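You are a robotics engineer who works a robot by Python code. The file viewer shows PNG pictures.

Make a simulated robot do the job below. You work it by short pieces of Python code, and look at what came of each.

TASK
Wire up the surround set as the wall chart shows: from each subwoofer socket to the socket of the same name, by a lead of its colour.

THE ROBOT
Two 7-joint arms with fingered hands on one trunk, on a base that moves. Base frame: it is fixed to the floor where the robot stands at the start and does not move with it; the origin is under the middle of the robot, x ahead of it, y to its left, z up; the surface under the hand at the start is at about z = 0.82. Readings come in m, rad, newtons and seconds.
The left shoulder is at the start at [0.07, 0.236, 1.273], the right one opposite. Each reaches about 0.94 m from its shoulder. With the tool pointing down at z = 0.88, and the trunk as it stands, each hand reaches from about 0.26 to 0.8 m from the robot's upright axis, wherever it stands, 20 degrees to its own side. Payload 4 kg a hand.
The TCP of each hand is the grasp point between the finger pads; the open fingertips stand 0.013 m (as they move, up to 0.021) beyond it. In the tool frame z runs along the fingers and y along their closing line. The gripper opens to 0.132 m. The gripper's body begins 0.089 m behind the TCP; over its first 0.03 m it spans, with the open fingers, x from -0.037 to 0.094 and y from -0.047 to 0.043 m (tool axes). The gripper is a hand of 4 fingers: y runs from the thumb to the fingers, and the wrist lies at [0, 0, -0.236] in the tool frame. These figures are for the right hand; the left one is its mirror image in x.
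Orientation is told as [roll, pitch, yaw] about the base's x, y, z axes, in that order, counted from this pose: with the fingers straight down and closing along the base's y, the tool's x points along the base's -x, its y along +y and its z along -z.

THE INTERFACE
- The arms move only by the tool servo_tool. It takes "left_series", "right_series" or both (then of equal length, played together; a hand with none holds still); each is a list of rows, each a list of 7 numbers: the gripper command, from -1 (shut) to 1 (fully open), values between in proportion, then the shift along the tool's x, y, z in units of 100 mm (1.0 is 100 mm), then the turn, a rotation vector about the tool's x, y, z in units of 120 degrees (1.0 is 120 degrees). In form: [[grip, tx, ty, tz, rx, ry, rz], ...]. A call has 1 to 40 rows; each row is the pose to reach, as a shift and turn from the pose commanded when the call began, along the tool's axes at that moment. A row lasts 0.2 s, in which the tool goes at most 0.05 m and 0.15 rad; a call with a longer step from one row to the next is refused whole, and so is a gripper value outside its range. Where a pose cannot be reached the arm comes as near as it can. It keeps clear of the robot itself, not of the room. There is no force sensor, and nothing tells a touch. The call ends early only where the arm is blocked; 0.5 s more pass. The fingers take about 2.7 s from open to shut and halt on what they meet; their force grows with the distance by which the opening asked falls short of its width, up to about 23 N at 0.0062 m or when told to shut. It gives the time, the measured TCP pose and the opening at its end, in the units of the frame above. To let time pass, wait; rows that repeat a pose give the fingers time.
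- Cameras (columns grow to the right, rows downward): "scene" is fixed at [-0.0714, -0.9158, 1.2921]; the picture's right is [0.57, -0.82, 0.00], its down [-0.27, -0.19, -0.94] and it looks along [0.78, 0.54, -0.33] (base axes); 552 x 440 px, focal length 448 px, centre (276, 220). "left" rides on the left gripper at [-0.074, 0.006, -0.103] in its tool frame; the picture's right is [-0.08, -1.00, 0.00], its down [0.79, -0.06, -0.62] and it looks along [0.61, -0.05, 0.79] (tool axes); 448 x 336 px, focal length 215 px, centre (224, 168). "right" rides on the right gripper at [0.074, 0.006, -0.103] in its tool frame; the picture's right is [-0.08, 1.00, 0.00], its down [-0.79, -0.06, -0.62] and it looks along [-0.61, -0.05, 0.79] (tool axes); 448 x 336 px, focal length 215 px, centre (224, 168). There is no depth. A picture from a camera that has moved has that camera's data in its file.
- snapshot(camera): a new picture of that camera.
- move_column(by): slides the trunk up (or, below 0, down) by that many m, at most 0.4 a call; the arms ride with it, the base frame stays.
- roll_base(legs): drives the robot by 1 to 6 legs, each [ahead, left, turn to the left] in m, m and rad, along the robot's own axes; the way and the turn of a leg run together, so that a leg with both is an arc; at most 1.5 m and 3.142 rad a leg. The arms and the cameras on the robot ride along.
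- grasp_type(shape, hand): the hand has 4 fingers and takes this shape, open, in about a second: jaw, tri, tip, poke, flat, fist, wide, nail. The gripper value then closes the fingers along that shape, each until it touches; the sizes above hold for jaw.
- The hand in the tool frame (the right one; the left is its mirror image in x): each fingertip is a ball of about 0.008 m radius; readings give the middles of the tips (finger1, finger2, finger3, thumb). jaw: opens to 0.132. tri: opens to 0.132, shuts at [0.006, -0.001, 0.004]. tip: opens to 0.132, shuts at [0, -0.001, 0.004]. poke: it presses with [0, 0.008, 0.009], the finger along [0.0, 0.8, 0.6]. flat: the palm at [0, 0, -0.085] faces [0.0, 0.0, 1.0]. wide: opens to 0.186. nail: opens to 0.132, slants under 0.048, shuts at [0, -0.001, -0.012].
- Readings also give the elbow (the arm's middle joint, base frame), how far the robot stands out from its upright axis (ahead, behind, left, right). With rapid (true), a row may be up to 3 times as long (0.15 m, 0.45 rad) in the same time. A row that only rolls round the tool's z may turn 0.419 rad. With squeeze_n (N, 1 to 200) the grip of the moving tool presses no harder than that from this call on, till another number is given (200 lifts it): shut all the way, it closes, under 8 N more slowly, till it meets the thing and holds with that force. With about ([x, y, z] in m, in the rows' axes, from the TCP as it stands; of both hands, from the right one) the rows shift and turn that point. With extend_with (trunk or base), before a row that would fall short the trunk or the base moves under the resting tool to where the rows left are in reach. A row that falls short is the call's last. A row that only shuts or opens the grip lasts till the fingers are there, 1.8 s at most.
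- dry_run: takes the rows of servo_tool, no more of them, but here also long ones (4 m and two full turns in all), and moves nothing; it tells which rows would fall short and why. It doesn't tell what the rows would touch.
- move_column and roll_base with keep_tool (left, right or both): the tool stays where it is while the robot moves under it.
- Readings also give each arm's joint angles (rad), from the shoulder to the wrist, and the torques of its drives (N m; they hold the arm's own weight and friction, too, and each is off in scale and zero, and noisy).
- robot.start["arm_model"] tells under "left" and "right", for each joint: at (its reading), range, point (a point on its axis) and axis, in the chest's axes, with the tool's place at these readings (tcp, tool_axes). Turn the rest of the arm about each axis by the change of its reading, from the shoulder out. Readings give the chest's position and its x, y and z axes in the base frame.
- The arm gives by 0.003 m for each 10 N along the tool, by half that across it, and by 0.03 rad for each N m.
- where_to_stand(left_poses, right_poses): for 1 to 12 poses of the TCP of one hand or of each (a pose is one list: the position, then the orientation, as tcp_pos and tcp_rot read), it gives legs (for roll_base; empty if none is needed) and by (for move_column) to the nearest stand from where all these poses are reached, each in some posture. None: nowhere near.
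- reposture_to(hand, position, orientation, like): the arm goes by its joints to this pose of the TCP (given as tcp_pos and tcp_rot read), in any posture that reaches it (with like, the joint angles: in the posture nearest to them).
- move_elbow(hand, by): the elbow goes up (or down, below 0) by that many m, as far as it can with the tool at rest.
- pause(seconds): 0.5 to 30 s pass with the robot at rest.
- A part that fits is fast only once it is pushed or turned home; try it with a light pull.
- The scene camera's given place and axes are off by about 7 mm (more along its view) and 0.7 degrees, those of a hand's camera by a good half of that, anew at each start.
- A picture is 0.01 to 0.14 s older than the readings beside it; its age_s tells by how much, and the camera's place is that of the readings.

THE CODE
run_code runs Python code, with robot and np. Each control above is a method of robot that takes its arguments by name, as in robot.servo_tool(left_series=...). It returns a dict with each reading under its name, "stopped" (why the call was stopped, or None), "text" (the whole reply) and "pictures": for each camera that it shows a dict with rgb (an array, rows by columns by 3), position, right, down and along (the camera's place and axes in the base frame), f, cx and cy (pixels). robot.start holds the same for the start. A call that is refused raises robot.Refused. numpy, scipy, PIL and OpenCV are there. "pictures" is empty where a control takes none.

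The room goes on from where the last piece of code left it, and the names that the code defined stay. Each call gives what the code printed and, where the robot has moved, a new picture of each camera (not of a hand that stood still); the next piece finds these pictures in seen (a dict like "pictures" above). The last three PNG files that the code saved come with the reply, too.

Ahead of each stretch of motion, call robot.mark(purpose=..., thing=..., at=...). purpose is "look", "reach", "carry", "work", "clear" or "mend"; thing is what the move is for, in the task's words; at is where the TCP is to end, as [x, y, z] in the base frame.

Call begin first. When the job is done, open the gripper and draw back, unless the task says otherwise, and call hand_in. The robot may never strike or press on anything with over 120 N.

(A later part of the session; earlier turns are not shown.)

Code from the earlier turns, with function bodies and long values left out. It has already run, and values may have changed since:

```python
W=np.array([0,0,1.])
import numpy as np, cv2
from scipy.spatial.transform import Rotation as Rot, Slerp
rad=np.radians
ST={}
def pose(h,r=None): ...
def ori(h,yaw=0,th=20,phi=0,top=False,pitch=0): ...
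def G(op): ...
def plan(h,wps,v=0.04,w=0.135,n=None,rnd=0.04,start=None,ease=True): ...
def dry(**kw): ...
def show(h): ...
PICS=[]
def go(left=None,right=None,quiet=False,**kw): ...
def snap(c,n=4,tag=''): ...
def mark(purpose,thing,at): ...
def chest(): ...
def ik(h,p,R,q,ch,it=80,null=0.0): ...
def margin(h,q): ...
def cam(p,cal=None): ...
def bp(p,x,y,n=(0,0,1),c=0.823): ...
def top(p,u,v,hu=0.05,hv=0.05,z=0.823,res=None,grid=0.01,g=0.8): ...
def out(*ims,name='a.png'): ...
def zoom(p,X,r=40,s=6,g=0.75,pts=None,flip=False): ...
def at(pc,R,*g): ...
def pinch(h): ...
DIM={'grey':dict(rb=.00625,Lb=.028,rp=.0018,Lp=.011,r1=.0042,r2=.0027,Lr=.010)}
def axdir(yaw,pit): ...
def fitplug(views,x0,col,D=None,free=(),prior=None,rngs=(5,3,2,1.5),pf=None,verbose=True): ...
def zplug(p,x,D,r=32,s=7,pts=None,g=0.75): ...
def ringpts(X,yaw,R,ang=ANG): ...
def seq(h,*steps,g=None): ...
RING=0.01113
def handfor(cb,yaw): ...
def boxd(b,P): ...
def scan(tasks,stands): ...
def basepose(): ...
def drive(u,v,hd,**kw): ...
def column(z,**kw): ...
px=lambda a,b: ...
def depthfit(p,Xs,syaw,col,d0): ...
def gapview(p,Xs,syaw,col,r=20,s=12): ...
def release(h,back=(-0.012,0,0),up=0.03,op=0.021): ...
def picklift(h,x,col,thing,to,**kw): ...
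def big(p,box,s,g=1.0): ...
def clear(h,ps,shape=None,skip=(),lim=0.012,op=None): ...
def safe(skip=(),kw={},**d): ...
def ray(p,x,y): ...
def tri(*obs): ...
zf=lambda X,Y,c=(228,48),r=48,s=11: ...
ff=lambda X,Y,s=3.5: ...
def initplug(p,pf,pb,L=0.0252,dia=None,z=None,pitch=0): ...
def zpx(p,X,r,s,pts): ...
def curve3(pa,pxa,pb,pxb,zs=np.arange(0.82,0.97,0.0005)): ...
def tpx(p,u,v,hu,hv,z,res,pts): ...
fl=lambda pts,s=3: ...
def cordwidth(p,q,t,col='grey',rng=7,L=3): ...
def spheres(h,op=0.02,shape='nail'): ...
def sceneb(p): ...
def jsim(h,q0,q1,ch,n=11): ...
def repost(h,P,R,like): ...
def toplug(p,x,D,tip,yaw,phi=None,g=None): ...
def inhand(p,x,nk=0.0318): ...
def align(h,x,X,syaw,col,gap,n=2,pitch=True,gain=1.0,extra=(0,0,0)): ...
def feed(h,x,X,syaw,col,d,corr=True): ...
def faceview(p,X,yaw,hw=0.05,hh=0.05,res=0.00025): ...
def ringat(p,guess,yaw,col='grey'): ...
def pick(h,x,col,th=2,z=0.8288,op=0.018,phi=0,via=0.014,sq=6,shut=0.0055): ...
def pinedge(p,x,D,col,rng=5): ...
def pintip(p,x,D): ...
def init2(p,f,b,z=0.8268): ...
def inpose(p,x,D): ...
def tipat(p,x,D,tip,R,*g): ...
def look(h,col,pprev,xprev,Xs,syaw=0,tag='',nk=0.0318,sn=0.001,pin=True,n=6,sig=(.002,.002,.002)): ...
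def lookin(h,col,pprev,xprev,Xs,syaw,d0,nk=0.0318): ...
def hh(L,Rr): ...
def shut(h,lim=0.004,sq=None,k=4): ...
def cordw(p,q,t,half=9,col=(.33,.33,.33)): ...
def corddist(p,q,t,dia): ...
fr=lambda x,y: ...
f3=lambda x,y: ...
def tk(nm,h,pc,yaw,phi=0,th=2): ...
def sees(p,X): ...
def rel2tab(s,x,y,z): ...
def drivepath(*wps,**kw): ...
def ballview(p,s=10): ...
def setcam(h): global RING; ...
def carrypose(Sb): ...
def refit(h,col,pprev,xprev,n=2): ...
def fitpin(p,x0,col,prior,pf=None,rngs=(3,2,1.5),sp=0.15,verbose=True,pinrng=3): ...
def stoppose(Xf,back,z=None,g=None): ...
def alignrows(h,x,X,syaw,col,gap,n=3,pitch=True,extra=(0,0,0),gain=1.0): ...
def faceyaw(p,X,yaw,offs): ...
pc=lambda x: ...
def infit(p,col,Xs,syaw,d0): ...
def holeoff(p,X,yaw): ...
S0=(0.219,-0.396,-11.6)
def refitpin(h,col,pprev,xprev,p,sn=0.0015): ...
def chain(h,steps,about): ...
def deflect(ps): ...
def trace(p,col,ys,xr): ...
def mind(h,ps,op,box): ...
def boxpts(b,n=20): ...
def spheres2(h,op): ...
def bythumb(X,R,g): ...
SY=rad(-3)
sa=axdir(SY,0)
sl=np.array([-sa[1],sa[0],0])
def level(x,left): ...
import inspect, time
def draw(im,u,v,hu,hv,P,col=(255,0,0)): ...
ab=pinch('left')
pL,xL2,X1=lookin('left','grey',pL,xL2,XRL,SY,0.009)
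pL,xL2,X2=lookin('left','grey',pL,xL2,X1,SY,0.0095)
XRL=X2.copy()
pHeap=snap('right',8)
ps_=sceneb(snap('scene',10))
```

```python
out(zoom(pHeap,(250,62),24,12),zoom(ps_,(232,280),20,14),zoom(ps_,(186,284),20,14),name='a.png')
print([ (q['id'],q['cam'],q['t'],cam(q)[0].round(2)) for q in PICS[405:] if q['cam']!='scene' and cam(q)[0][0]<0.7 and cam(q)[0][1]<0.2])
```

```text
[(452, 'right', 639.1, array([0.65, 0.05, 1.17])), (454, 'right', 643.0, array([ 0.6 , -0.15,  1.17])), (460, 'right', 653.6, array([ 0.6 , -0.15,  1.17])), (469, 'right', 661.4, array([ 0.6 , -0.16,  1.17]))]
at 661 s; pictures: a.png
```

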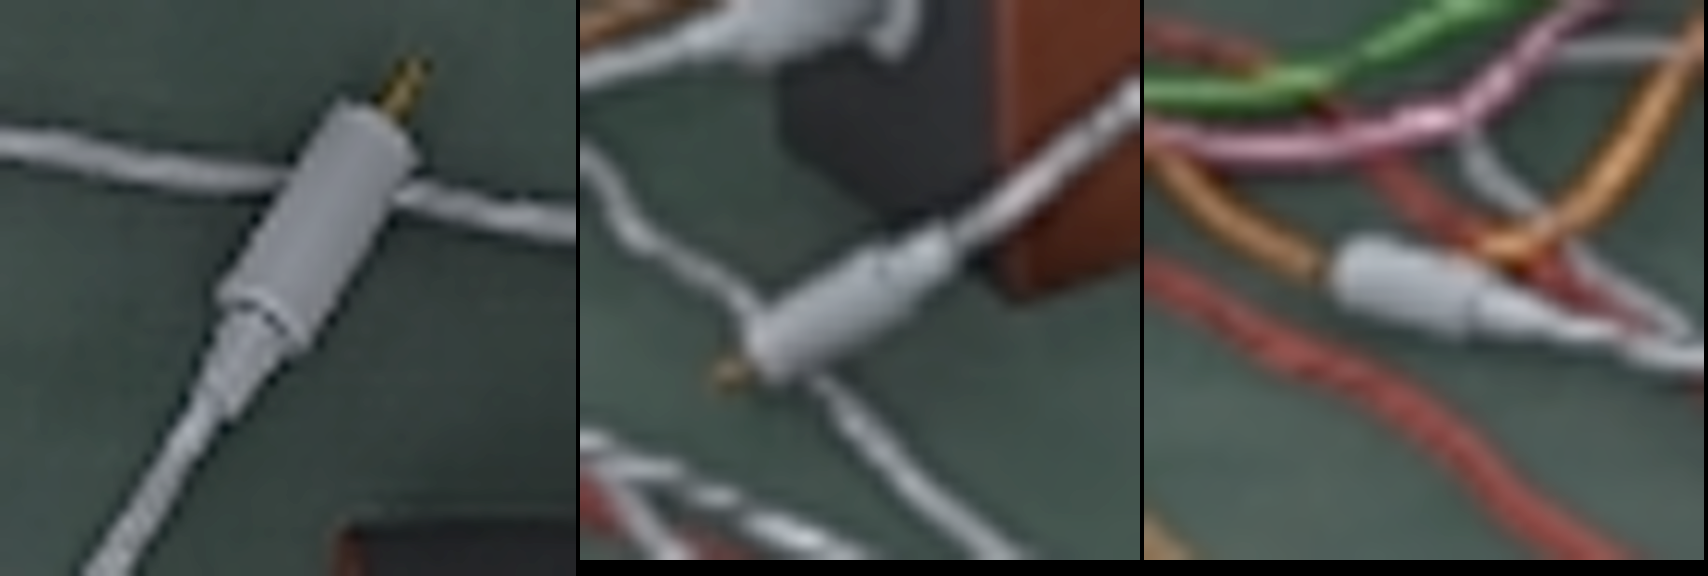

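```python
def zp(c,r,s,x,y,off=0): return (int(c[0]-r)+(x-off+.5)/s-.5,int(c[1]-r)+(y+.5)/s-.5)
tp=tri((pHeap,*zp((250,62),24,12,418,62)),(ps_,*zp((232,280),20,14,718,382,580)))
fr=tri((pHeap,*zp((250,62),24,12,378,128)),(ps_,*zp((232,280),20,14,765,352,580)))
en=tri((pHeap,*zp((250,62),24,12,220,402)),(ps_,*zp((232,280),20,14,950,243,580)))
d=fr-en;print(np.linalg.norm(d),np.degrees([np.arctan2(d[1],d[0]),np.arcsin(d[2]/np.linalg.norm(d))]))
x5b,_=fitplug([pHeap],np.r_[fr,np.arctan2(d[1],d[0]),np.arcsin(d[2]/np.linalg.norm(d))],'grey',prior=[.003,.003,.002,.2,.1])
f=bp(ps_,*zp((186,284),20,14,1338,275,1144),c=0.8263);e=bp(ps_,*zp((186,284),20,14,1555,320,1144),c=0.8263);print(f,e,np.linalg.norm(f-e),np.degrees(np.arctan2((f-e)[1],(f-e)[0])))
n5b=x5b[:3]-axdir(*x5b[3:5])*0.0318;print(n5b)
XFR=np.array([1.009,-0.363,0.865]);XRR=np.array([1.013,-0.507,0.865]);XDC=np.array([0.733,-0.243,0.865])
def pin_at(X,yaw,d=0.033): return X-axdir(rad(yaw),0)*d+[0,0,0.003]
tasks=[tk('g5a','left',(0.615,-0.07,0.8288),122,0,3),tk('RRs','left',pin_at(XRR,-9.5),-9.5,10,6),tk('RRs0','left',pin_at(XRR,-9.5,0.05),-9.5,10,-2),tk('FRs','left',pin_at(XFR,-22),-22,8,6),tk('g1n','left',(0.612,-0.295,0.8288),-95,2,4),tk('g1f','left',(0.665,-0.305,0.8288),-92,2,4),tk('red','left',(0.597,-0.23,0.8288),-87,2,4),
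 tk('sDC','left',(0.932,-0.125,0.868),-3,-10,5),tk('sFR','left',(0.935,-0.075,0.928),-3,10,5),tk('sRR','left',(0.932,-0.125,0.928),-3,-6,5),tk('DC','left',(0.70,-0.243,0.868),0,0,4),tk('g5b','left',(0.78,-0.56,0.8288),-30,2,4)]
scan(tasks,[(0.219,-0.396,-11.6,1.22),(0.219,-0.396,-11.6,1.15),(0.219,-0.42,-11.6,1.22),(0.219,-0.44,-8,1.22),(0.222,-0.36,-15,1.22)])
```

```text
tri [ 0.6679 -0.1063  0.8215] [array([ 0.3, -0.7]), array([ 0.4, -0.1])]
tri [ 0.6735 -0.1115  0.8272] [array([ 0.2, -0.5]), array([ 0.3, -0.1])]
tri [ 0.697  -0.1315  0.8473] [array([ 0.3, -0.7]), array([ 0.4, -0.1])]
0.036811427411745146 [139.6354 -33.2012]
plug front [ 0.6754 -0.1126  0.8272] yaw,pitch [138.7 -32.5] sd mm [0.65 0.47 1.92] [2.  5.5] n [47] mad [0.1] {}
[ 0.5966 -0.0394  0.8263] [ 0.6166 -0.0754  0.8263] 0.04119930450249774 119.06944428930326
[ 0.6956 -0.1303  0.8443]
                            g5a    RRs   RRs0    FRs    g1n    g1f    red    sDC    sFR    sRR     DC    g5b
 0.22 -0.40  -11  1.22     -0.13  -0.20  -0.42   0.35   0.25   0.27   0.16   0.15   0.19   0.13   0.20   0.27
 0.22 -0.40  -11  1.15     -0.14  -0.16  -0.40   0.30   0.16   0.25   0.05   0.11   0.12   0.08   0.17   0.28
 0.22 -0.42  -11  1.22     -0.01  -0.11  -0.34   0.33   0.24   0.25   0.16   0.15   0.18   0.13   0.18   0.28
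 0.22 -0.44   -8  1.22      0.05  -0.19  -0.43   0.21   0.24   0.26   0.20   0.15   0.18   0.13   0.20   0.28
 0.22 -0.36  -15  1.22     -0.03  -0.18  -0.40   0.30   0.25   0.27   0.13   0.15   0.19   0.13   0.20   0.26
at 661 s; pictures: none, as the robot has not moved
```

```python
print(robot.start['text'][-900:] if 'text' in robot.start else '')
print([k for k in ST if 'stand' in k or 'out' in k],[ST[k] for k in ST if 'stand' in k or 'out' in k])
tasks=[tk('far','right',(0.76,-0.95,1.15),20,0,0),tk('RRs','right',pin_at(XRR,-9.5,0.02),-9.5,-3,6),tk('RRs0','right',pin_at(XRR,-9.5,0.05),-9.5,-3,-2),tk('FRsR','right',pin_at(XFR,-22,0.02),-22,-3,6),tk('FRsR0','right',pin_at(XFR,-22,0.05),-22,-3,-2),
 tk('FRsL','left',pin_at(XFR,-22,0.02),-22,6,6),tk('FRsL0','left',pin_at(XFR,-22,0.05),-22,6,-2),tk('g1nL','left',(0.612,-0.295,0.8288),-95,2,4),tk('g1nR','right',(0.612,-0.295,0.8288),-95,-2,4),tk('red','left',(0.597,-0.23,0.8288),-87,2,4),
 tk('sDC','left',(0.932,-0.125,0.868),-3,-10,5),tk('sDC0','left',(0.91,-0.125,0.868),-3,-10,-2),tk('sFR','left',(0.935,-0.075,0.928),-3,10,5),tk('sRR','left',(0.932,-0.125,0.928),-3,-6,5),tk('DC','left',(0.70,-0.243,0.868),0,0,4),tk('g5bL','left',(0.715,-0.46,0.8288),90,2,4)]
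scan(tasks,[(0.225,-0.40,0,1.22),(0.225,-0.40,0,1.15),(0.225,-0.36,0,1.15),(0.225,-0.32,0,1.15),(0.225,-0.32,0,1.2),(0.225,-0.36,4,1.18),(0.225,-0.28,0,1.15),(0.222,-0.36,-4,1.15)])
```

```text
, 0.074, 0.0044], [0.0225, 0.0745, 0.0053], [0.0, -0.0764, 0.004]]
left_joint angles: [2.62, -0.01, -2.47, 1.335, -1.03, 1.208, -1.962]
left_joint torques: [16.78, 5.36, 1.56, -9.44, 0.23, 0.04, 0.18]
left_elbow: [0.2653, 0.2123, 1.5642]
right_tcp_pos: [0.4506, -0.3767, 1.2819]
right_tcp_rot: [0.0, 0.001, 0.0]
right_opening: 0.1318
right_shape: jaw
right_fingertips: [[0.0222, 0.0743, 0.0046], [0.0, 0.0732, 0.0049], [-0.0229, 0.0737, 0.0042], [0.0004, -0.0757, 0.0042]]
right_joint angles: [-0.175, 2.557, 0.4, 1.726, -1.435, 0.958, 0.531]
right_joint torques: [11.31, 8.96, 5.46, -5.21, 0.0, -0.01, -0.05]
right_elbow: [0.1481, -0.418, 1.5591]
trunk travel left (down, up): [-0.753, 0.187]
robot x, y, heading: [-0.0002, -0.002, 0.001]
stands out: [0.664, 0.288, 0.303, 0.501]
chest position: [0.0027, -0.0026, 1.2728]
chest axes: [[1.0, 0.0, -0.0031], [0.0, 1.0, 0.0012], [0.0031, -0.0012, 1.0]]
['stands out', "left joints allow a turn about the tool's z of", "right joints allow a turn about the tool's z of", 'left hand out of reach, approached as far as the arm can'] [[0.757, 0.288, 0.305, 0.537], [4.363, -2.967], [1.745, -4.189], 'row 12 (row 12: joint 3 at its end (1 is at the shoulder); short by 0.011 m and 0.0 rad)']
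                            far    RRs   RRs0   FRsR  FRsR0   FRsL  FRsL0   g1nL   g1nR    red    sDC   sDC0    sFR    sRR     DC   g5bL
 0.23 -0.40    0  1.22     -0.42  -0.27  -0.34  -0.48  -0.49  -0.36  -0.51   0.30   0.13   0.26   0.14   0.09   0.23   0.14   0.26   0.01
 0.23 -0.40    0  1.15     -0.78  -0.22  -0.32  -0.44  -0.46  -0.35  -0.55   0.30   0.15   0.19   0.11   0.07   0.20   0.11   0.25   0.05
 0.23 -0.36    0  1.15     -0.92  -0.17  -0.28  -0.52  -0.43  -0.45  -0.58   0.33   0.26   0.22   0.11   0.08   0.20   0.12   0.27   0.07
 0.23 -0.32    0  1.15     -0.97  -0.13  -0.25  -0.36  -0.39  -0.60  -0.74   0.35   0.31   0.27   0.11   0.09   0.21   0.12   0.29   0.01
 0.23 -0.32    0  1.20     -0.73  -0.13  -0.24  -0.39  -0.39  -0.60  -0.77   0.34   0.28   0.31   0.12   0.11   0.23   0.14   0.29   0.03
 0.23 -0.36    4  1.18     -0.99   0.04  -0.07  -0.33  -0.41  -0.67  -0.61   0.33   0.33   0.30   0.13   0.03   0.27   0.14   0.29   0.06
 0.23 -0.28    0  1.15     -1.02  -0.10  -0.21  -0.28  -0.33  -0.48  -0.55   0.36   0.28   0.33   0.11   0.10   0.22   0.13   0.30  -0.09
 0.22 -0.36   -4  1.15     -0.69  -0.35  -0.45  -0.47  -0.49  -0.31  -0.50   0.31   0.18   0.17   0.12   0.08   0.18   0.11   0.25   0.08
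at 661 s; pictures: none, as the robot has not moved
```

```python
SR=(0.222,-0.31,12)
scan([tk('far','right',(0.70,-0.95,1.15),-70,0,30),tk('far2','right',(0.70,-1.02,1.12),-70,0,35),tk('RRs','right',pin_at(XRR,-9.5,0.02),-9.5,-3,6),tk('RRs0','right',pin_at(XRR,-9.5,0.05),-9.5,-3,-2),tk('FRs','right',pin_at(XFR,-22,0.02),-22,-3,6),tk('FRs0','right',pin_at(XFR,-22,0.05),-22,-3,-2),
  tk('FRsL','left',pin_at(XFR,-22,0.02),-22,6,6),tk('FRsL0','left',pin_at(XFR,-22,0.05),-22,6,-2),tk('g5bL','left',(0.70,-0.46,0.8288),90,2,4),tk('g1nR','right',(0.612,-0.295,0.8288),-95,-2,4)],[SR+(1.22,),SR+(1.17,),(0.222,-0.27,12,1.22),(0.222,-0.22,14,1.22),(0.222,-0.2,16,1.2),S0+(1.22,)])
p0,R0=pose('left');zt=R0[:,2];g=G(0.021)
Lt=(np.array([0.61,0.26,1.04]),ori('left',-83,3,0))
L=[(p0,R0,g)]+[(a,b,g) for a,b,c in plan('left',[(p0-zt*0.028-sa*0.010,R0),(np.array([0.885,0.10,1.0]),ori('left',-5,5,12)),(np.array([0.78,0.19,1.04]),ori('left',-35,3,4)),Lt],v=0.035,rnd=0.03)]
n5a=np.array([0.612,-0.067,0.8288])
Rr=plan('right',[at(n5a+[0.01,-0.03,0.16],ori('right',85,3,-2),G(0.016)),at(n5a+[0,0,0.06],ori('right',119,4,-3),G(0.016))],v=0.035,rnd=0.05)
print(clear('left',L),clear('right',Rr),hh(L,Rr),dry(left=L,right=Rr)[:300])
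```

```text
far   far2    RRs   RRs0    FRs   FRs0   FRsL  FRsL0   g5bL   g1nR
 0.22 -0.31   12  1.22      0.22   0.32   0.22   0.21   0.22   0.11  -1.43  -1.42  -0.43   0.35
 0.22 -0.31   12  1.17      0.15   0.25   0.18   0.16   0.27   0.12  -0.86  -0.90  -0.42   0.36
 0.22 -0.27   12  1.22      0.24   0.36   0.22   0.20   0.26   0.27  -1.12  -1.16  -0.69   0.31
 0.22 -0.22   14  1.22      0.28   0.41   0.21   0.17   0.21   0.19  -2.35  -1.52  -1.11   0.25
 0.22 -0.20   16  1.20      0.26   0.38   0.19   0.13   0.20   0.18  -1.73  -1.77  -1.33   0.17
 0.22 -0.40  -11  1.22      0.06   0.04  -0.89  -0.98  -1.01  -1.00   0.12  -0.05   0.09  -0.03
left 16 rows; near: sub-spare 10mm@0
right 17 rows; near: 
hands apart 0.183 at row 9 (spare-housing)
True True 0.18338166565577332 every row is in reach
left fingertips at the last pose, as now bent (base frame): [[0.584, 0.106, 1.033], [0.65, 0.072, 1.049], [0.576, 0.061, 1.036], [0.668, 0.069, 1.051]]
right fingertips at the last pose, as now bent (base frame): [[0.467, -0.286, 0.894], [0.545, -0.246, 0.889], [0.459, -0.241,
at 661 s; pictures: scene
```

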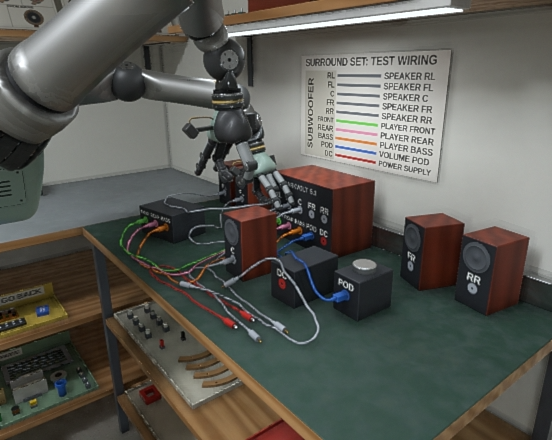

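```python
SR=(0.222,-0.27,12)
mark('reach','flat plug of the top grey lead (for RR); left hand lets go of the RL plug',Rr[-1][0])
r=safe(left=L,right=Rr)
time.sleep(.4);setcam('right');pR=snap('right',8)
out(big(pR,(0,0,448,336),2),name='r.png');out(top(pR,0.63,-0.07,0.07,0.07,z=0.826,grid=0.01),name='a.png')
```

```text
left 16 rows; near: sub-spare 10mm@0
right 17 rows; near: 
t 666.0 rows 17 err mm [-2.7  0.  -1.7] deg [ 0.04 -0.17  0.34]
left tcp [0.6073 0.26   1.0383] z [ 0.01  -0.051 -0.999] y [-0.992 -0.128 -0.003] open 0.0207 q [ 2.33  0.83 -1.98  2.38 -1.27  0.45  0.1 ] elbow [0.49 0.54 1.39]
t 666.0 rows 17 err mm [-1.5  1.9  0.7] deg [ 0.01 -0.22 -0.22]
right tcp [ 0.6073 -0.0659  0.8775] z [-0.075  0.036 -0.996] y [-0.875 -0.481  0.049] open 0.017 q [ 2.    0.52 -2.22  2.22 -0.98  0.13 -0.49] elbow [ 0.58 -0.31  1.34]
at 666 s; pictures: scene, right, left, r.png, a.png
```

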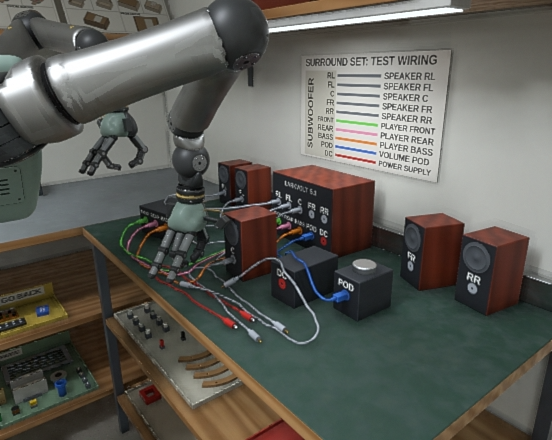

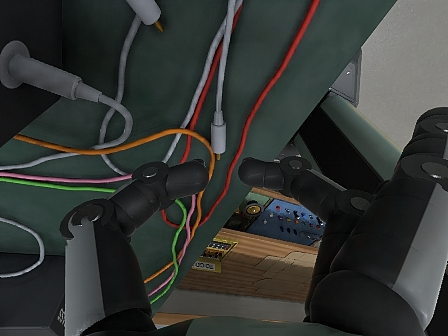

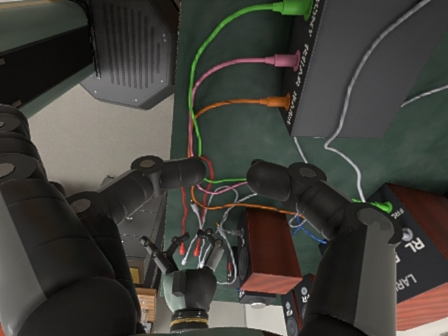

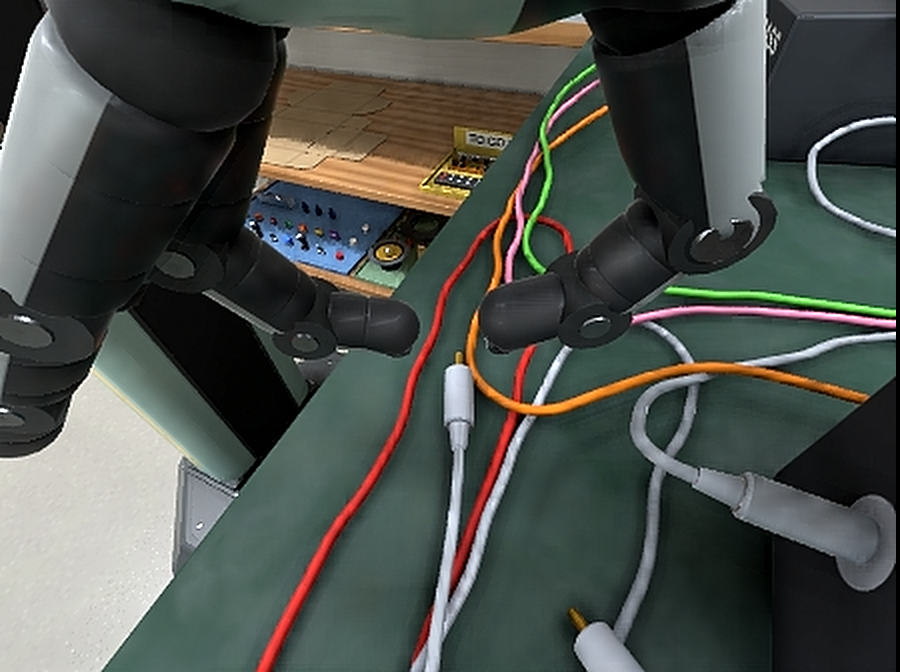

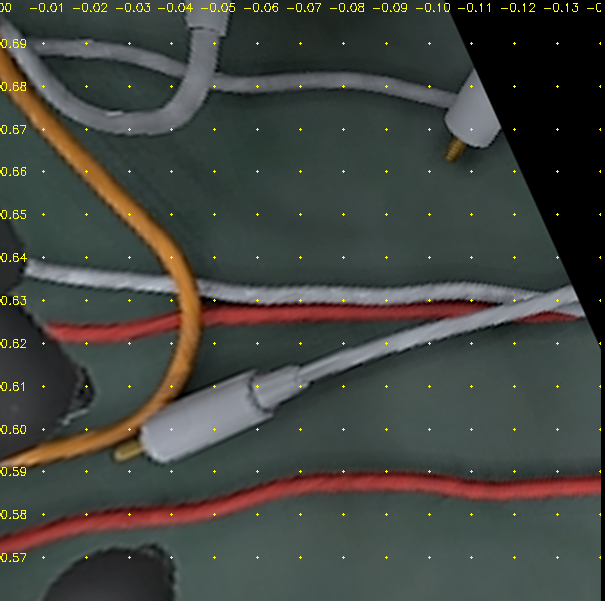

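```python
x0=np.r_[0.5972,-0.0355,0.8263,rad(112),0]
xa,_=fitplug([pR],x0,'grey',prior=[.006,.006,.0005,.2,.06])
a=axdir(xa[3],0);l=np.array([-a[1],a[0],0]);gp=xa[:3]-axdir(*xa[3:5])*0.0318;print(gp)
gp[2]=0.8288
Rr=plan('right',[at(gp+l*0.0015+[0,0,0.018],ori('right',np.degrees(xa[3]),5,-2),G(0.014))],v=0.02)
r=safe(right=Rr);time.sleep(.4);pR2=snap('right',8)
xa2,_=fitplug([pR2],xa,'grey',prior=[.004,.004,.0005,.2,.06]);xa3,_=fitplug([pR,pR2],xa,'grey',prior=[.004,.004,.003,.2,.1])
print(pinch('right'),xa2[:3]-axdir(*xa2[3:5])*0.0318,ST['right_fingertips'])
out(zplug(pR2,xa2,DIM['grey'],45,7)[::-1,::-1].copy())
```

```text
plug front [ 0.5984 -0.038   0.8265] yaw,pitch [113.6  -0.5] sd mm [0.25 0.48 0.47] [0.4 2.6] n [82] mad [0.17] {}
[ 0.6111 -0.0672  0.8268]
right 4 rows; near: 
t 667.1 rows 4 err mm [ 3.3 -0.6  0.6] deg [-0.21  0.16  0.42]
right tcp [ 0.6099 -0.0686  0.8353] z [-0.07   0.062 -0.996] y [-0.913 -0.406  0.039] open 0.0145 q [ 1.87  0.56 -2.22  2.17 -0.97  0.02 -0.48] elbow [ 0.58 -0.33  1.29]
plug front [ 0.5987 -0.0389  0.8268] yaw,pitch [113.2   0.7] sd mm [0.24 0.56 0.42] [0.3 1.6] n [92] mad [0.12] {}
plug front [ 0.5985 -0.0382  0.8269] yaw,pitch [113.2   3.1] sd mm [0.22 0.48 0.59] [0.2 1.7] n [85, 93] mad [0.2, 0.18] {}
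[ 0.613  -0.0683  0.8473] [ 0.6112 -0.0681  0.8264] [[0.0228, 0.1018, -0.0115], [-0.0001, 0.0148, -0.0114], [-0.0229, 0.1031, -0.0122], [0.0001, -0.0163, -0.0117]]
at 667 s; pictures: scene, right, a.png
```

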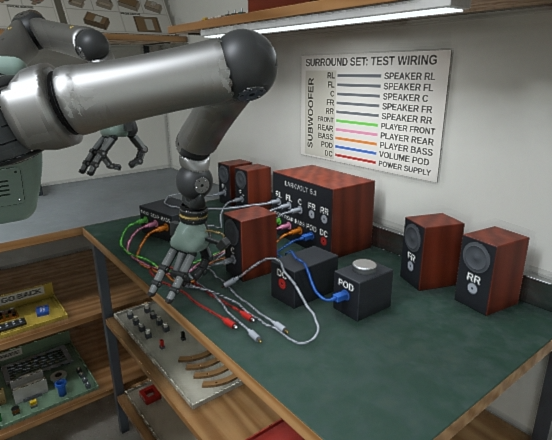

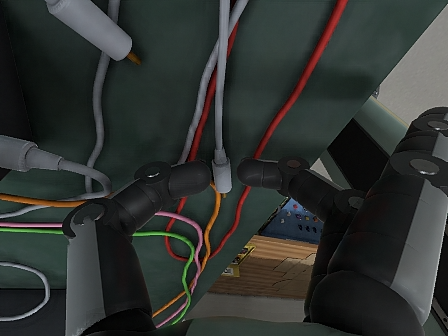

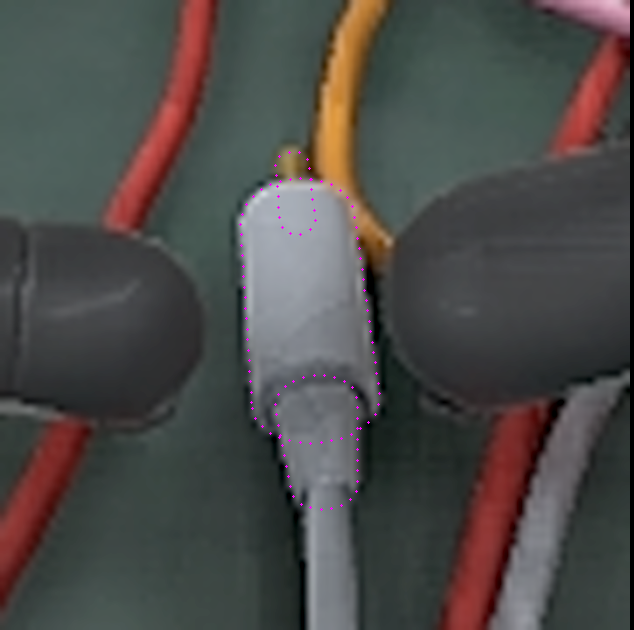

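```python
pR,xR=picklift('right',xa2,'grey','top grey lead, to speaker RR',(0.95,-0.5,0.86),th=5,phi=-1.5,op=0.014,via=0.010)
print(inhand(pR,xR));out(big(pR,(0,0,448,336),2),name='r.png')
```

```text
right 4 rows; near: bench-tip -1mm@3, bench-spare 0mm@3
closed 0.0012 [[0.0232, 0.0925, -0.0041], [-0.0003, 0.0045, -0.0116], [-0.0228, 0.0949, -0.0054], [-0.0003, -0.0143, -0.0126]] [ 0.6102 -0.0673  0.8293]
plug front [ 0.5991 -0.0332  0.8273] yaw,pitch [113.    0.6] sd mm [0.27 0.7  0.45] [0.6 0.6] n [60] mad [0.22] {}
plug front [ 0.5972 -0.0348  0.8508] yaw,pitch [110.7  -0.2] sd mm [0.37 0.98 0.7 ] [0.7 2.6] n [55] mad [0.19] {}
open 0.0 in-hand shift mm [ 0.7 -0.6  1.5]
(array([ -2.1,  -4. , -10.3]), array([-2.3,  5.6]))
at 671 s; pictures: scene, right, a.png, r.png
```

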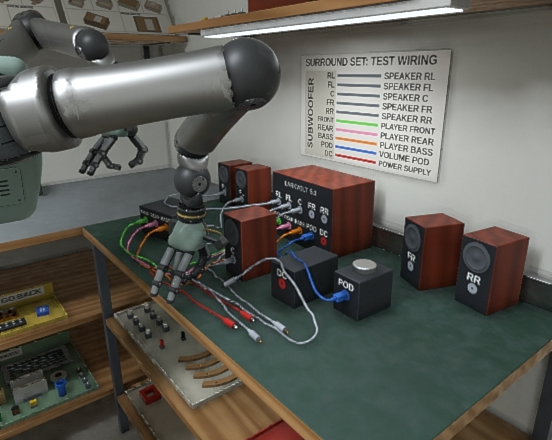

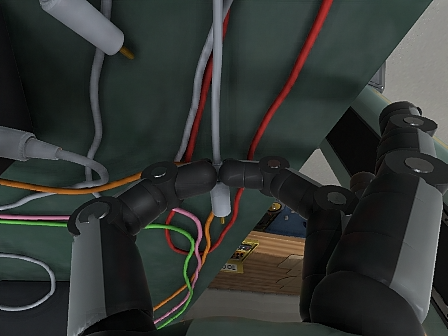

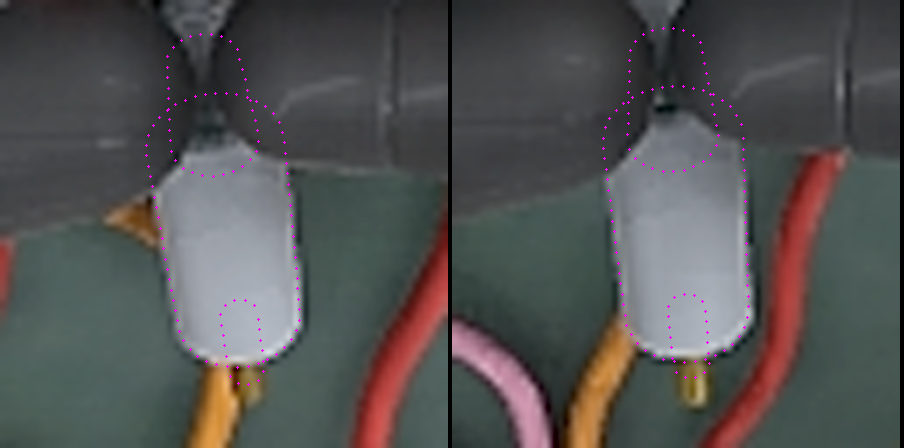

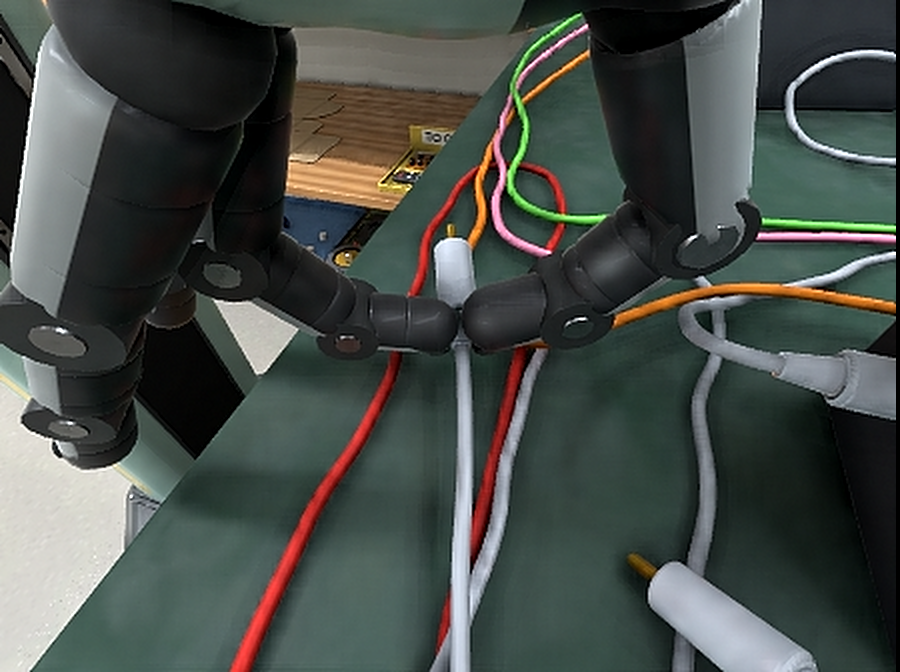

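```python
pR,xR=refitpin('right','grey',pR,xR,snap('right',6))
Rr=plan('right',[at((0.612,-0.085,0.93),ori('right',105,5,-2)),at((0.615,-0.15,1.04),ori('right',65,5,0)),at((0.62,-0.26,1.085),ori('right',15,6,0))],v=0.04,rnd=0.05)
r=safe(right=Rr,kw=dict(squeeze_n=11));time.sleep(.5)
pR,xR=refitpin('right','grey',pR,xR,snap('right',6))
ps_=sceneb(snap('scene',6));out(big(ps_,(120,140,400,370),4,0.8)[::-1,::-1].copy(),name='s.png')
```

```text
plug front [ 0.5983 -0.038   0.8538] yaw,pitch [110.9  10.9] sd mm [0.34 0.95 0.61] [0.8 1.1] n [55] mad [0.17] {}
  body only: pitch 1.5 z 0.8517; pin edge strength 27
in hand [ 1.  -4.  -7.5] [-1.8 -5.5]
right 16 rows; near: 
t 674.8 rows 16 err mm [ 2.1 -0.5  0.2] deg [-0.24 -0.2   0.14]
right tcp [ 0.6227 -0.2577  1.0731] z [ 0.104  0.023 -0.994] y [-0.261  0.965 -0.005] open 0.0 q [ 2.65  1.13 -2.26  2.29 -1.47  0.44  0.77] elbow [ 0.38 -0.47  1.37]
plug front [ 0.6534 -0.2533  1.09  ] yaw,pitch [17.1 17.2] sd mm [0.88 0.2  0.53] [0.6 0.9] n [66] mad [0.14] {}
  body only: pitch 14.8 z 1.0895; pin edge strength 27
in hand [-1.2 -4.9 -7.4] [  1.8 -11. ]
at 675 s; pictures: scene, right, s.png
```

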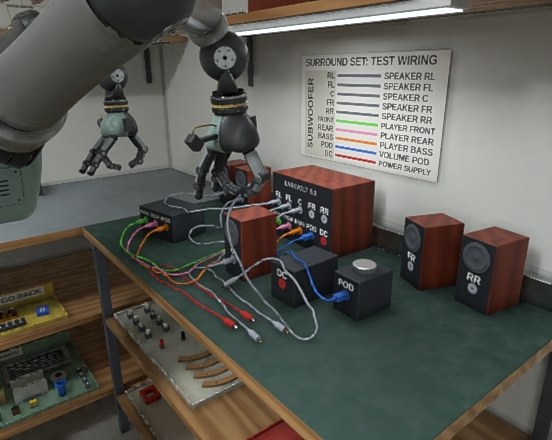

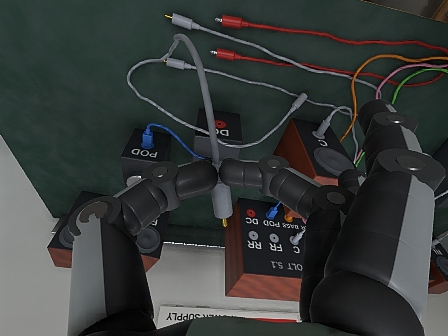

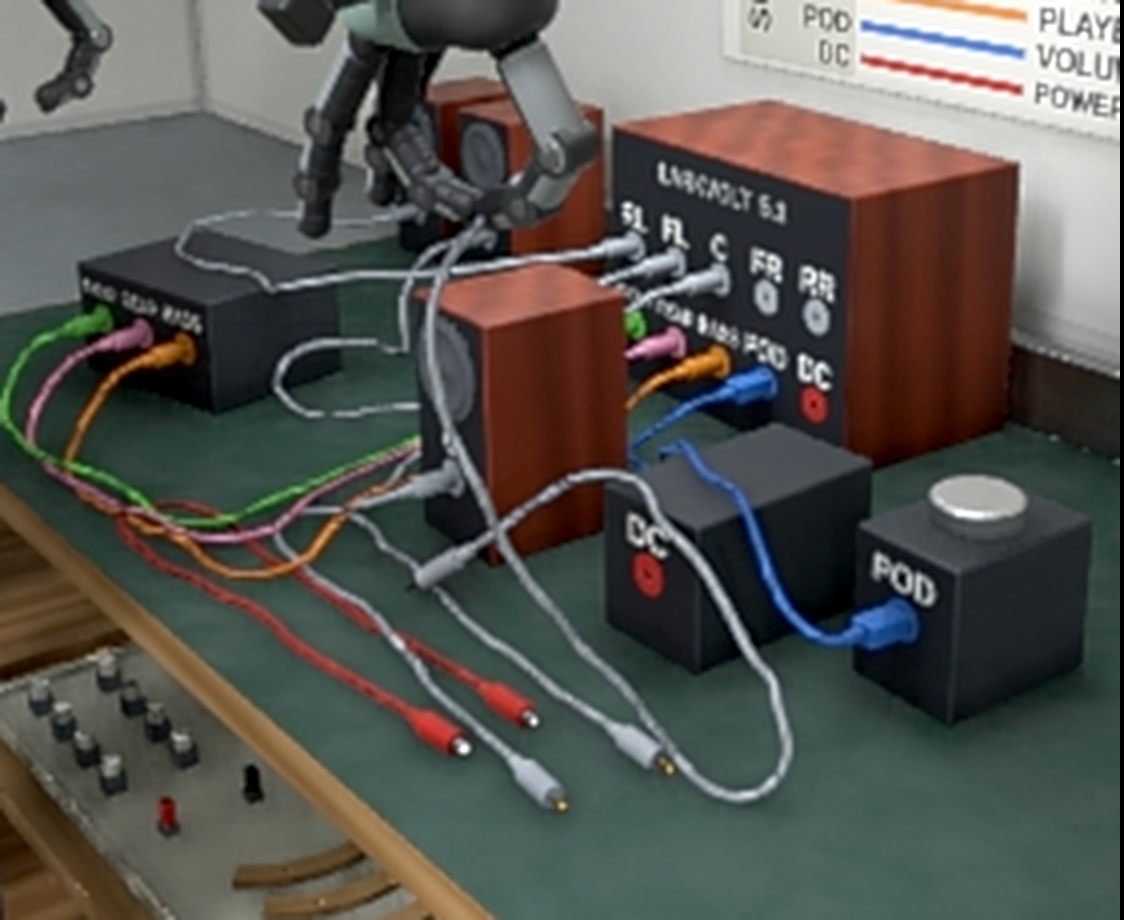

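```python
r=drivepath((0.206,-0.10,4),(0.222,-0.27,12));show('left');show('right');time.sleep(.4)
pR,xR=refitpin('right','grey',pR,xR,snap('right',6))
ps_=sceneb(snap('scene',6));out(big(ps_,(140,120,552,400),3,0.8)[::-1,::-1].copy(),name='s.png');out(big(pR,(0,0,448,336),2),name='r.png');pl_=snap('left',4);out(big(pl_,(0,0,448,336),2),name='l.png')
```

```text
base [ 0.221 -0.269 11.614] None t 677.9
left tcp [ 0.5555 -0.0042  1.0378] z [ 0.021 -0.043 -0.999] y [-0.938 -0.347 -0.005] open 0.0207 q [ 2.34  0.83 -1.98  2.38 -1.27  0.46  0.1 ] elbow [0.38 0.25 1.39]
right tcp [ 0.685  -0.5028  1.0725] z [ 0.098  0.048 -0.994] y [-0.47   0.883 -0.004] open 0.0 q [ 2.65  1.13 -2.26  2.29 -1.47  0.44  0.77] elbow [ 0.5  -0.76  1.36]
plug front [ 0.7151 -0.4923  1.0913] yaw,pitch [27.7 20. ] sd mm [0.83 0.37 0.52] [0.6 1. ] n [70] mad [0.16] {}
  body only: pitch 21.5 z 1.0916; pin edge strength 30
in hand [-2.4 -4.7 -7.7] [ -0.4 -13.7]
at 678 s; pictures: scene, right, left, s.png, r.png, l.png
```

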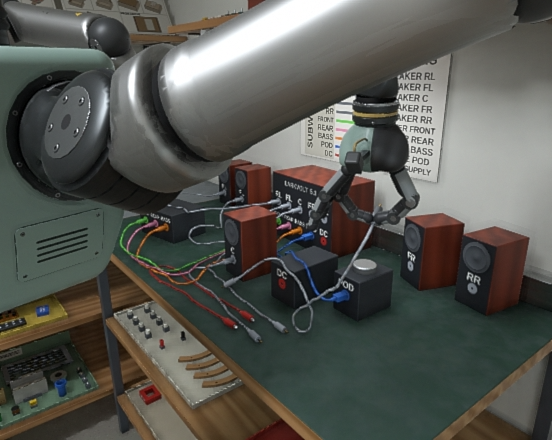

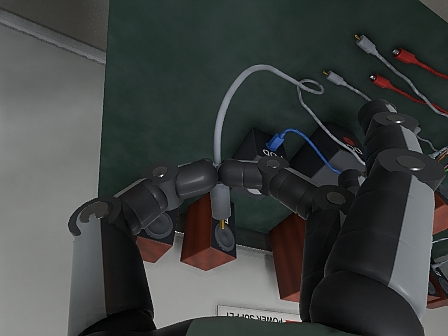

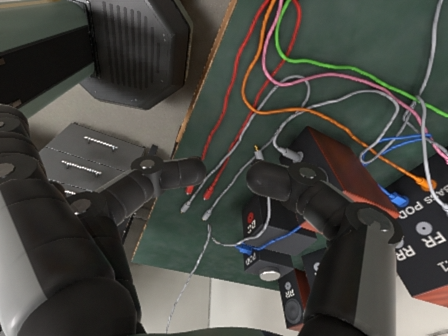

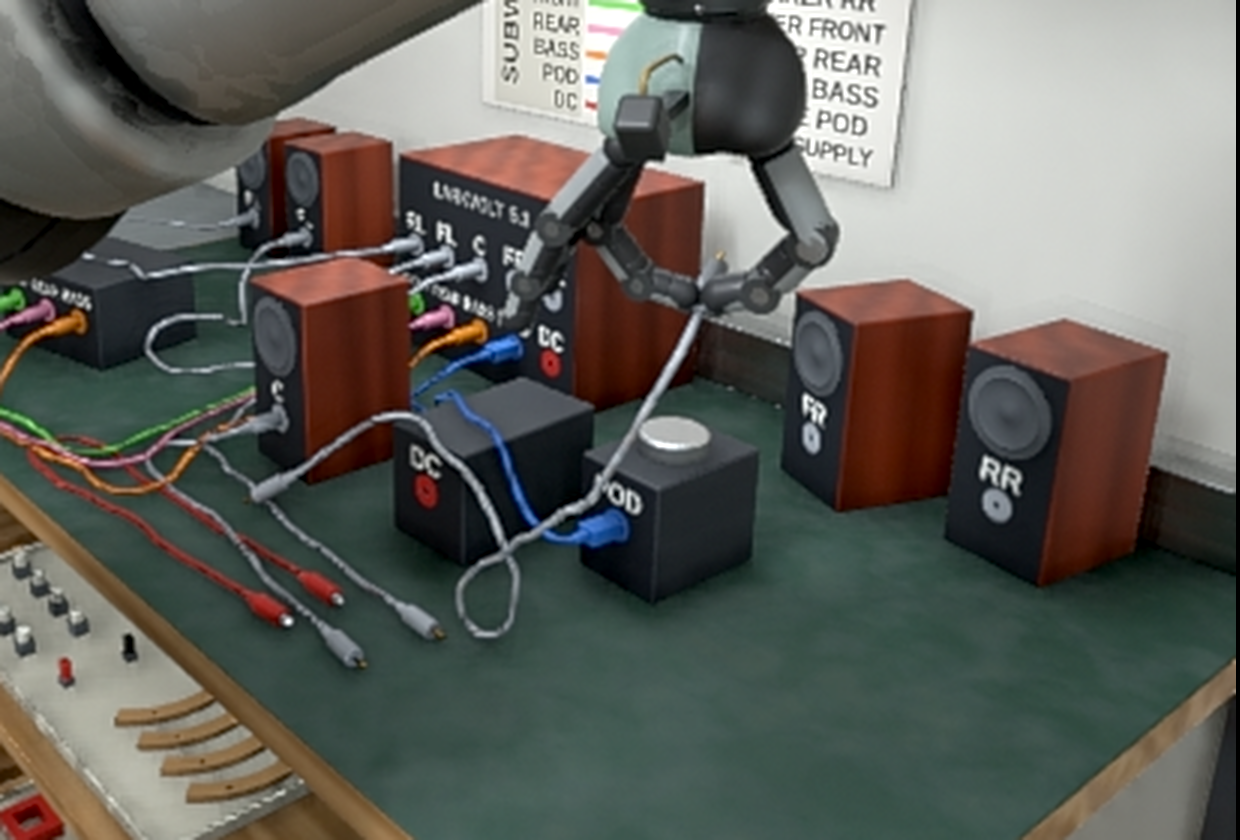

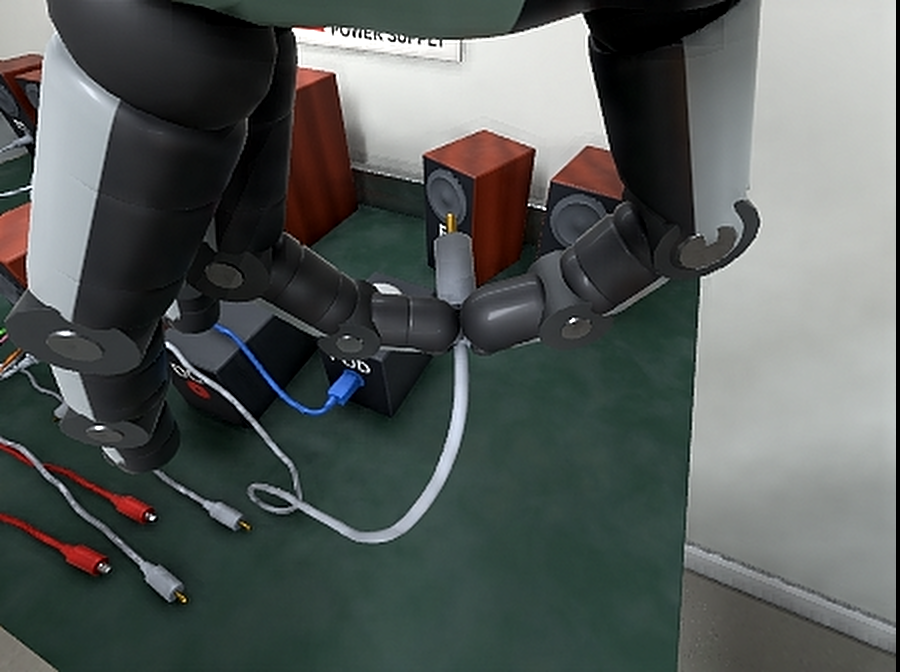

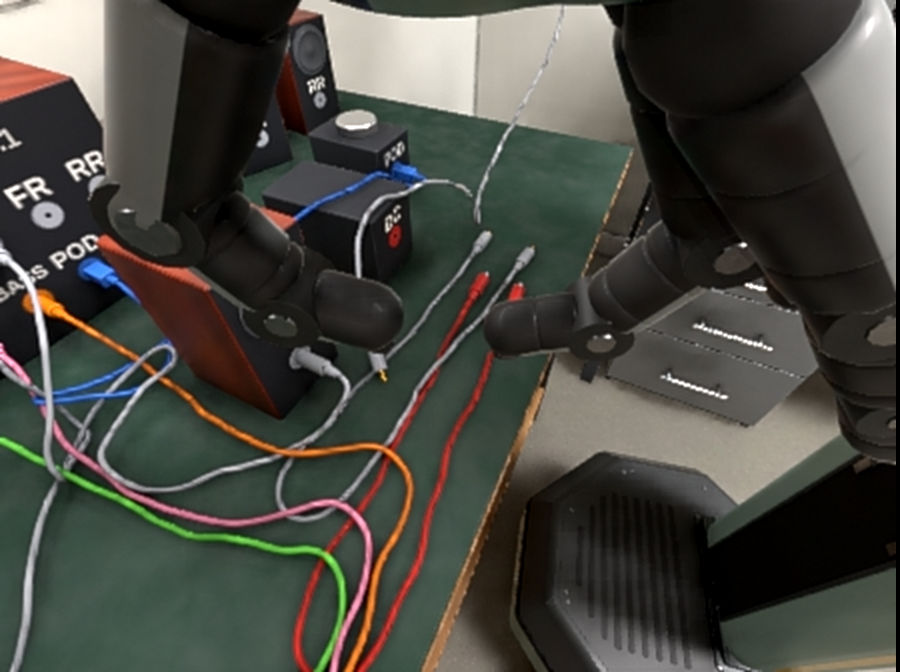

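```python
Rr=plan('right',[at((0.685,-0.66,1.09),ori('right',-20,10,0)),at((0.68,-0.84,1.09),ori('right',-62,20,0))],v=0.035,rnd=0.05)
q=np.array(ST['right_joint angles']);ch=chest()
for p,R,g in Rr[::3]+[Rr[-1]]:
    q,e,pts=ik('right',p,R,q,ch,null=0.3);print(round(e,4),round(margin('right',q),2),pts[3].round(2),pts[5].round(2))
mark('carry','top grey lead, drawn out of the heap, to speaker RR',Rr[-1][0])
r=safe(right=Rr);time.sleep(.6)
pR,xR=refitpin('right','grey',pR,xR,snap('right',6))
ps_=sceneb(snap('scene',6));out(big(ps_,(140,120,552,400),3,0.8)[::-1,::-1].copy(),name='s.png');pl_=snap('left',4);out(big(pl_,(120,130,330,336),4),name='l.png')
```

```text
0.0 0.05 [ 0.48 -0.76  1.38] [ 0.66 -0.53  1.31]
0.0394 0.0 [ 0.45 -0.78  1.38] [ 0.64 -0.55  1.32]
0.1032 0.0 [ 0.46 -0.77  1.39] [ 0.64 -0.54  1.33]
0.1895 0.0 [ 0.46 -0.75  1.42] [ 0.6  -0.51  1.3 ]
0.0 0.27 [ 0.36 -0.76  1.44] [ 0.65 -0.76  1.3 ]
0.0 0.26 [ 0.36 -0.76  1.44] [ 0.65 -0.77  1.3 ]
right 14 rows; near: 
right hand would fall short: row 3, 4, 5, 6, 7, 8, 9, 10, 11, 12, 13, 14 (row 3: joint 3, 5 at its end (1 is at the shoulder); short by 0.014 m and 0.07 rad; another posture of the arm reaches the last pose; with extend_with the robot looks for a place from which the rows are in reach)
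right fingertips at the last pose, as now b
Traceback (most recent call last):
  File "code437", line 6, in <module>
    r=safe(right=Rr);time.sleep(.6)
RuntimeError: NOT MOVED
at 678 s; pictures: scene
```

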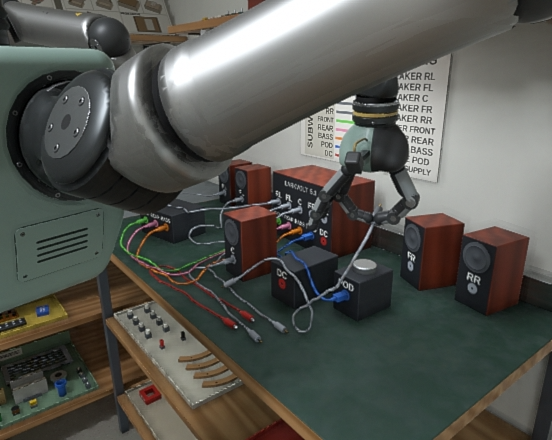

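```python
def tilt(h,yaw,az,ang):
    "hand along yaw, its tip tilted by ang toward the compass direction az"
    return Rot.from_rotvec(np.array([np.sin(rad(az)),-np.cos(rad(az)),0])*rad(ang)).as_matrix()@ori(h,yaw,0,0)
def trace(h,ps,q=None,ch=None,k=3):
    q=np.array(ST[h+'_joint angles']) if q is None else q;ch=ch or chest();o=[]
    for i,x in enumerate(ps):
        q,e,pts=ik(h,x[0],x[1],q,ch,it=30,null=0.3);o.append((e,margin(h,q),pts[3],q))
    print('max err %.4f min margin %.2f'%(max(a[0] for a in o),min(a[1] for a in o)),'elbows',[a[2].round(2).tolist() for a in o[::k]+[o[-1]]],'q',o[-1][3].round(2));return o
for z1,z2,a1,a2 in [(1.05,1.04,22,32),(1.03,1.02,20,30),(1.07,1.08,28,38)]:
    Rr=plan('right',[at((0.69,-0.66,z1),tilt('right',-5,-50,a1)),at((0.68,-0.86,z2),tilt('right',-55,-65,a2))],v=0.035,rnd=0.05)
    trace('right',Rr);print(dry(right=Rr)[:150])
```

```text
max err 0.1902 min margin 0.00 elbows [[0.49, -0.76, 1.37], [0.49, -0.76, 1.38], [0.46, -0.73, 1.44], [0.37, -0.76, 1.43], [0.37, -0.77, 1.42], [0.37, -0.77, 1.42]] q [ 0.27  2.23 -0.61  2.08 -1.08 -0.14  1.5 ]
right hand would fall short: row 3, 4, 5, 6, 7, 8, 9, 10, 11, 12, 13 (row 3: joint 3, 5 at its end (1 is at the shoulder); short by 0.027 m and 0.105 
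max err 0.2473 min margin 0.00 elbows [[0.49, -0.76, 1.37], [0.49, -0.76, 1.37], [0.46, -0.74, 1.43], [0.38, -0.77, 1.42], [0.38, -0.77, 1.41], [0.38, -0.77, 1.41]] q [ 0.26  2.2  -0.63  2.06 -1.05 -0.13  1.48]
right hand would fall short: row 3, 4, 5, 6, 7, 8, 9, 10, 11, 12, 13 (row 3: joint 3, 5 at its end (1 is at the shoulder); short by 0.028 m and 0.105 
max err 0.2901 min margin 0.00 elbows [[0.49, -0.76, 1.37], [0.48, -0.75, 1.4], [0.46, -0.71, 1.46], [0.45, -0.68, 1.49], [0.45, -0.65, 1.51], [0.45, -0.64, 1.51]] q [ 2.97  0.59 -2.57  2.51 -1.47  0.38  2.42]
right hand would fall short: row 3, 4, 5, 6, 7, 8, 9, 10, 11, 12, 13, 14 (row 3: joint 3, 5 at its end (1 is at the shoulder); short by 0.017 m and 0.
at 678 s; pictures: scene
```

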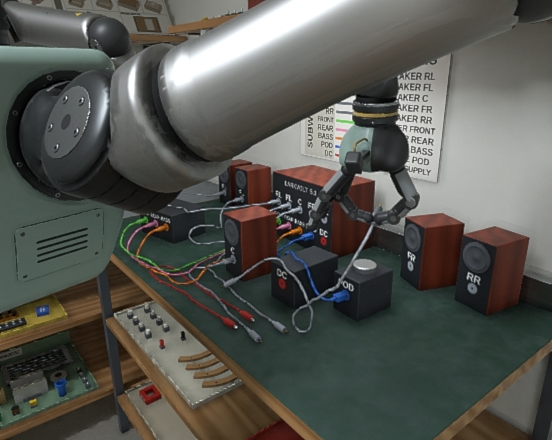

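```python
for u1,z1,a1,az1,u2,z2,a2,az2 in [(0.76,1.02,10,-10,0.78,1.02,18,-45),(0.76,1.0,5,-10,0.77,0.98,10,-45),(0.78,1.04,10,20,0.79,1.04,15,-20),(0.74,0.98,0,0,0.74,0.96,5,-45),(0.80,1.04,15,0,0.80,1.06,25,-45)]:
    Rr=plan('right',[at((u1,-0.60,z1),tilt('right',5,az1,a1)),at((u2,-0.78,z2),tilt('right',-30,az2,a2)),at((u2-0.02,-0.98,z2),tilt('right',-55,az2-15,a2+10))],v=0.035,rnd=0.05)
    trace('right',Rr,k=4);print(len(Rr),dry(right=Rr)[:190].split('\n')[0])
```

```text
max err 0.1679 min margin 0.00 elbows [[0.5, -0.76, 1.36], [0.49, -0.78, 1.32], [0.48, -0.79, 1.3], [0.43, -0.78, 1.38], [0.43, -0.79, 1.37], [0.43, -0.79, 1.37]] q [-0.    2.05 -0.5   1.46 -0.93  0.08  1.12]
17 right hand would fall short: row 7, 8, 9, 10, 11, 12, 13, 14, 15, 16, 17 (row 7: joint 3, 5 at its end (1 is at the shoulder); short by 0.035 m and 0.122 rad; another posture of the arm reac
max err 0.0860 min margin 0.00 elbows [[0.5, -0.76, 1.36], [0.5, -0.78, 1.32], [0.47, -0.8, 1.29], [0.43, -0.82, 1.26], [0.45, -0.79, 1.36], [0.45, -0.79, 1.36]] q [-0.14  2.02 -0.47  1.35 -0.9   0.24  1.08]
17 right hand would fall short: row 8, 9, 10, 11, 12, 13, 14, 15, 16, 17 (row 8: joint 3, 5 at its end (1 is at the shoulder); short by 0.034 m and 0.122 rad; another posture of the arm reaches
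max err 0.0426 min margin 0.00 elbows [[0.5, -0.76, 1.36], [0.49, -0.78, 1.32], [0.47, -0.8, 1.3], [0.41, -0.79, 1.38], [0.41, -0.79, 1.37], [0.41, -0.79, 1.37]] q [ 0.16  2.04 -0.59  1.38 -0.86  0.27  1.04]
17 right hand would fall short: row 7, 8, 9, 10, 11, 12, 13, 14, 15, 16, 17 (row 7: joint 3, 5 at its end (1 is at the shoulder); short by 0.018 m and 0.052 rad; another posture of the arm reac
max err 0.1618 min margin 0.00 elbows [[0.5, -0.76, 1.36], [0.51, -0.77, 1.32], [0.48, -0.8, 1.28], [0.44, -0.78, 1.37], [0.44, -0.79, 1.35], [0.44, -0.79, 1.35]] q [-0.08  2.01 -0.58  1.35 -0.87  0.33  1.06]
17 right hand would fall short: row 7, 8, 9, 10, 11, 12, 13, 14, 15, 16, 17 (row 7: joint 3, 5 at its end (1 is at the shoulder); short by 0.013 m and 0.035 rad; another posture of the arm reac
max err 0.1672 min margin 0.00 elbows [[0.5, -0.76, 1.36], [0.5, -0.78, 1.31], [0.48, -0.79, 1.31], [0.45, -0.81, 1.3], [0.43, -0.78, 1.38], [0.43, -0.78, 1.38]] q [ 0.01  2.08 -0.44  1.49 -0.96 -0.03  1.14]
18 right hand would fall short: row 8, 9, 10, 11, 12, 13, 14, 15, 16, 17, 18 (row 8: joint 3, 5 at its end (1 is at the shoulder); short by 0.012 m and 0.035 rad; another posture of the arm rea
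at 678 s; pictures: scene
```

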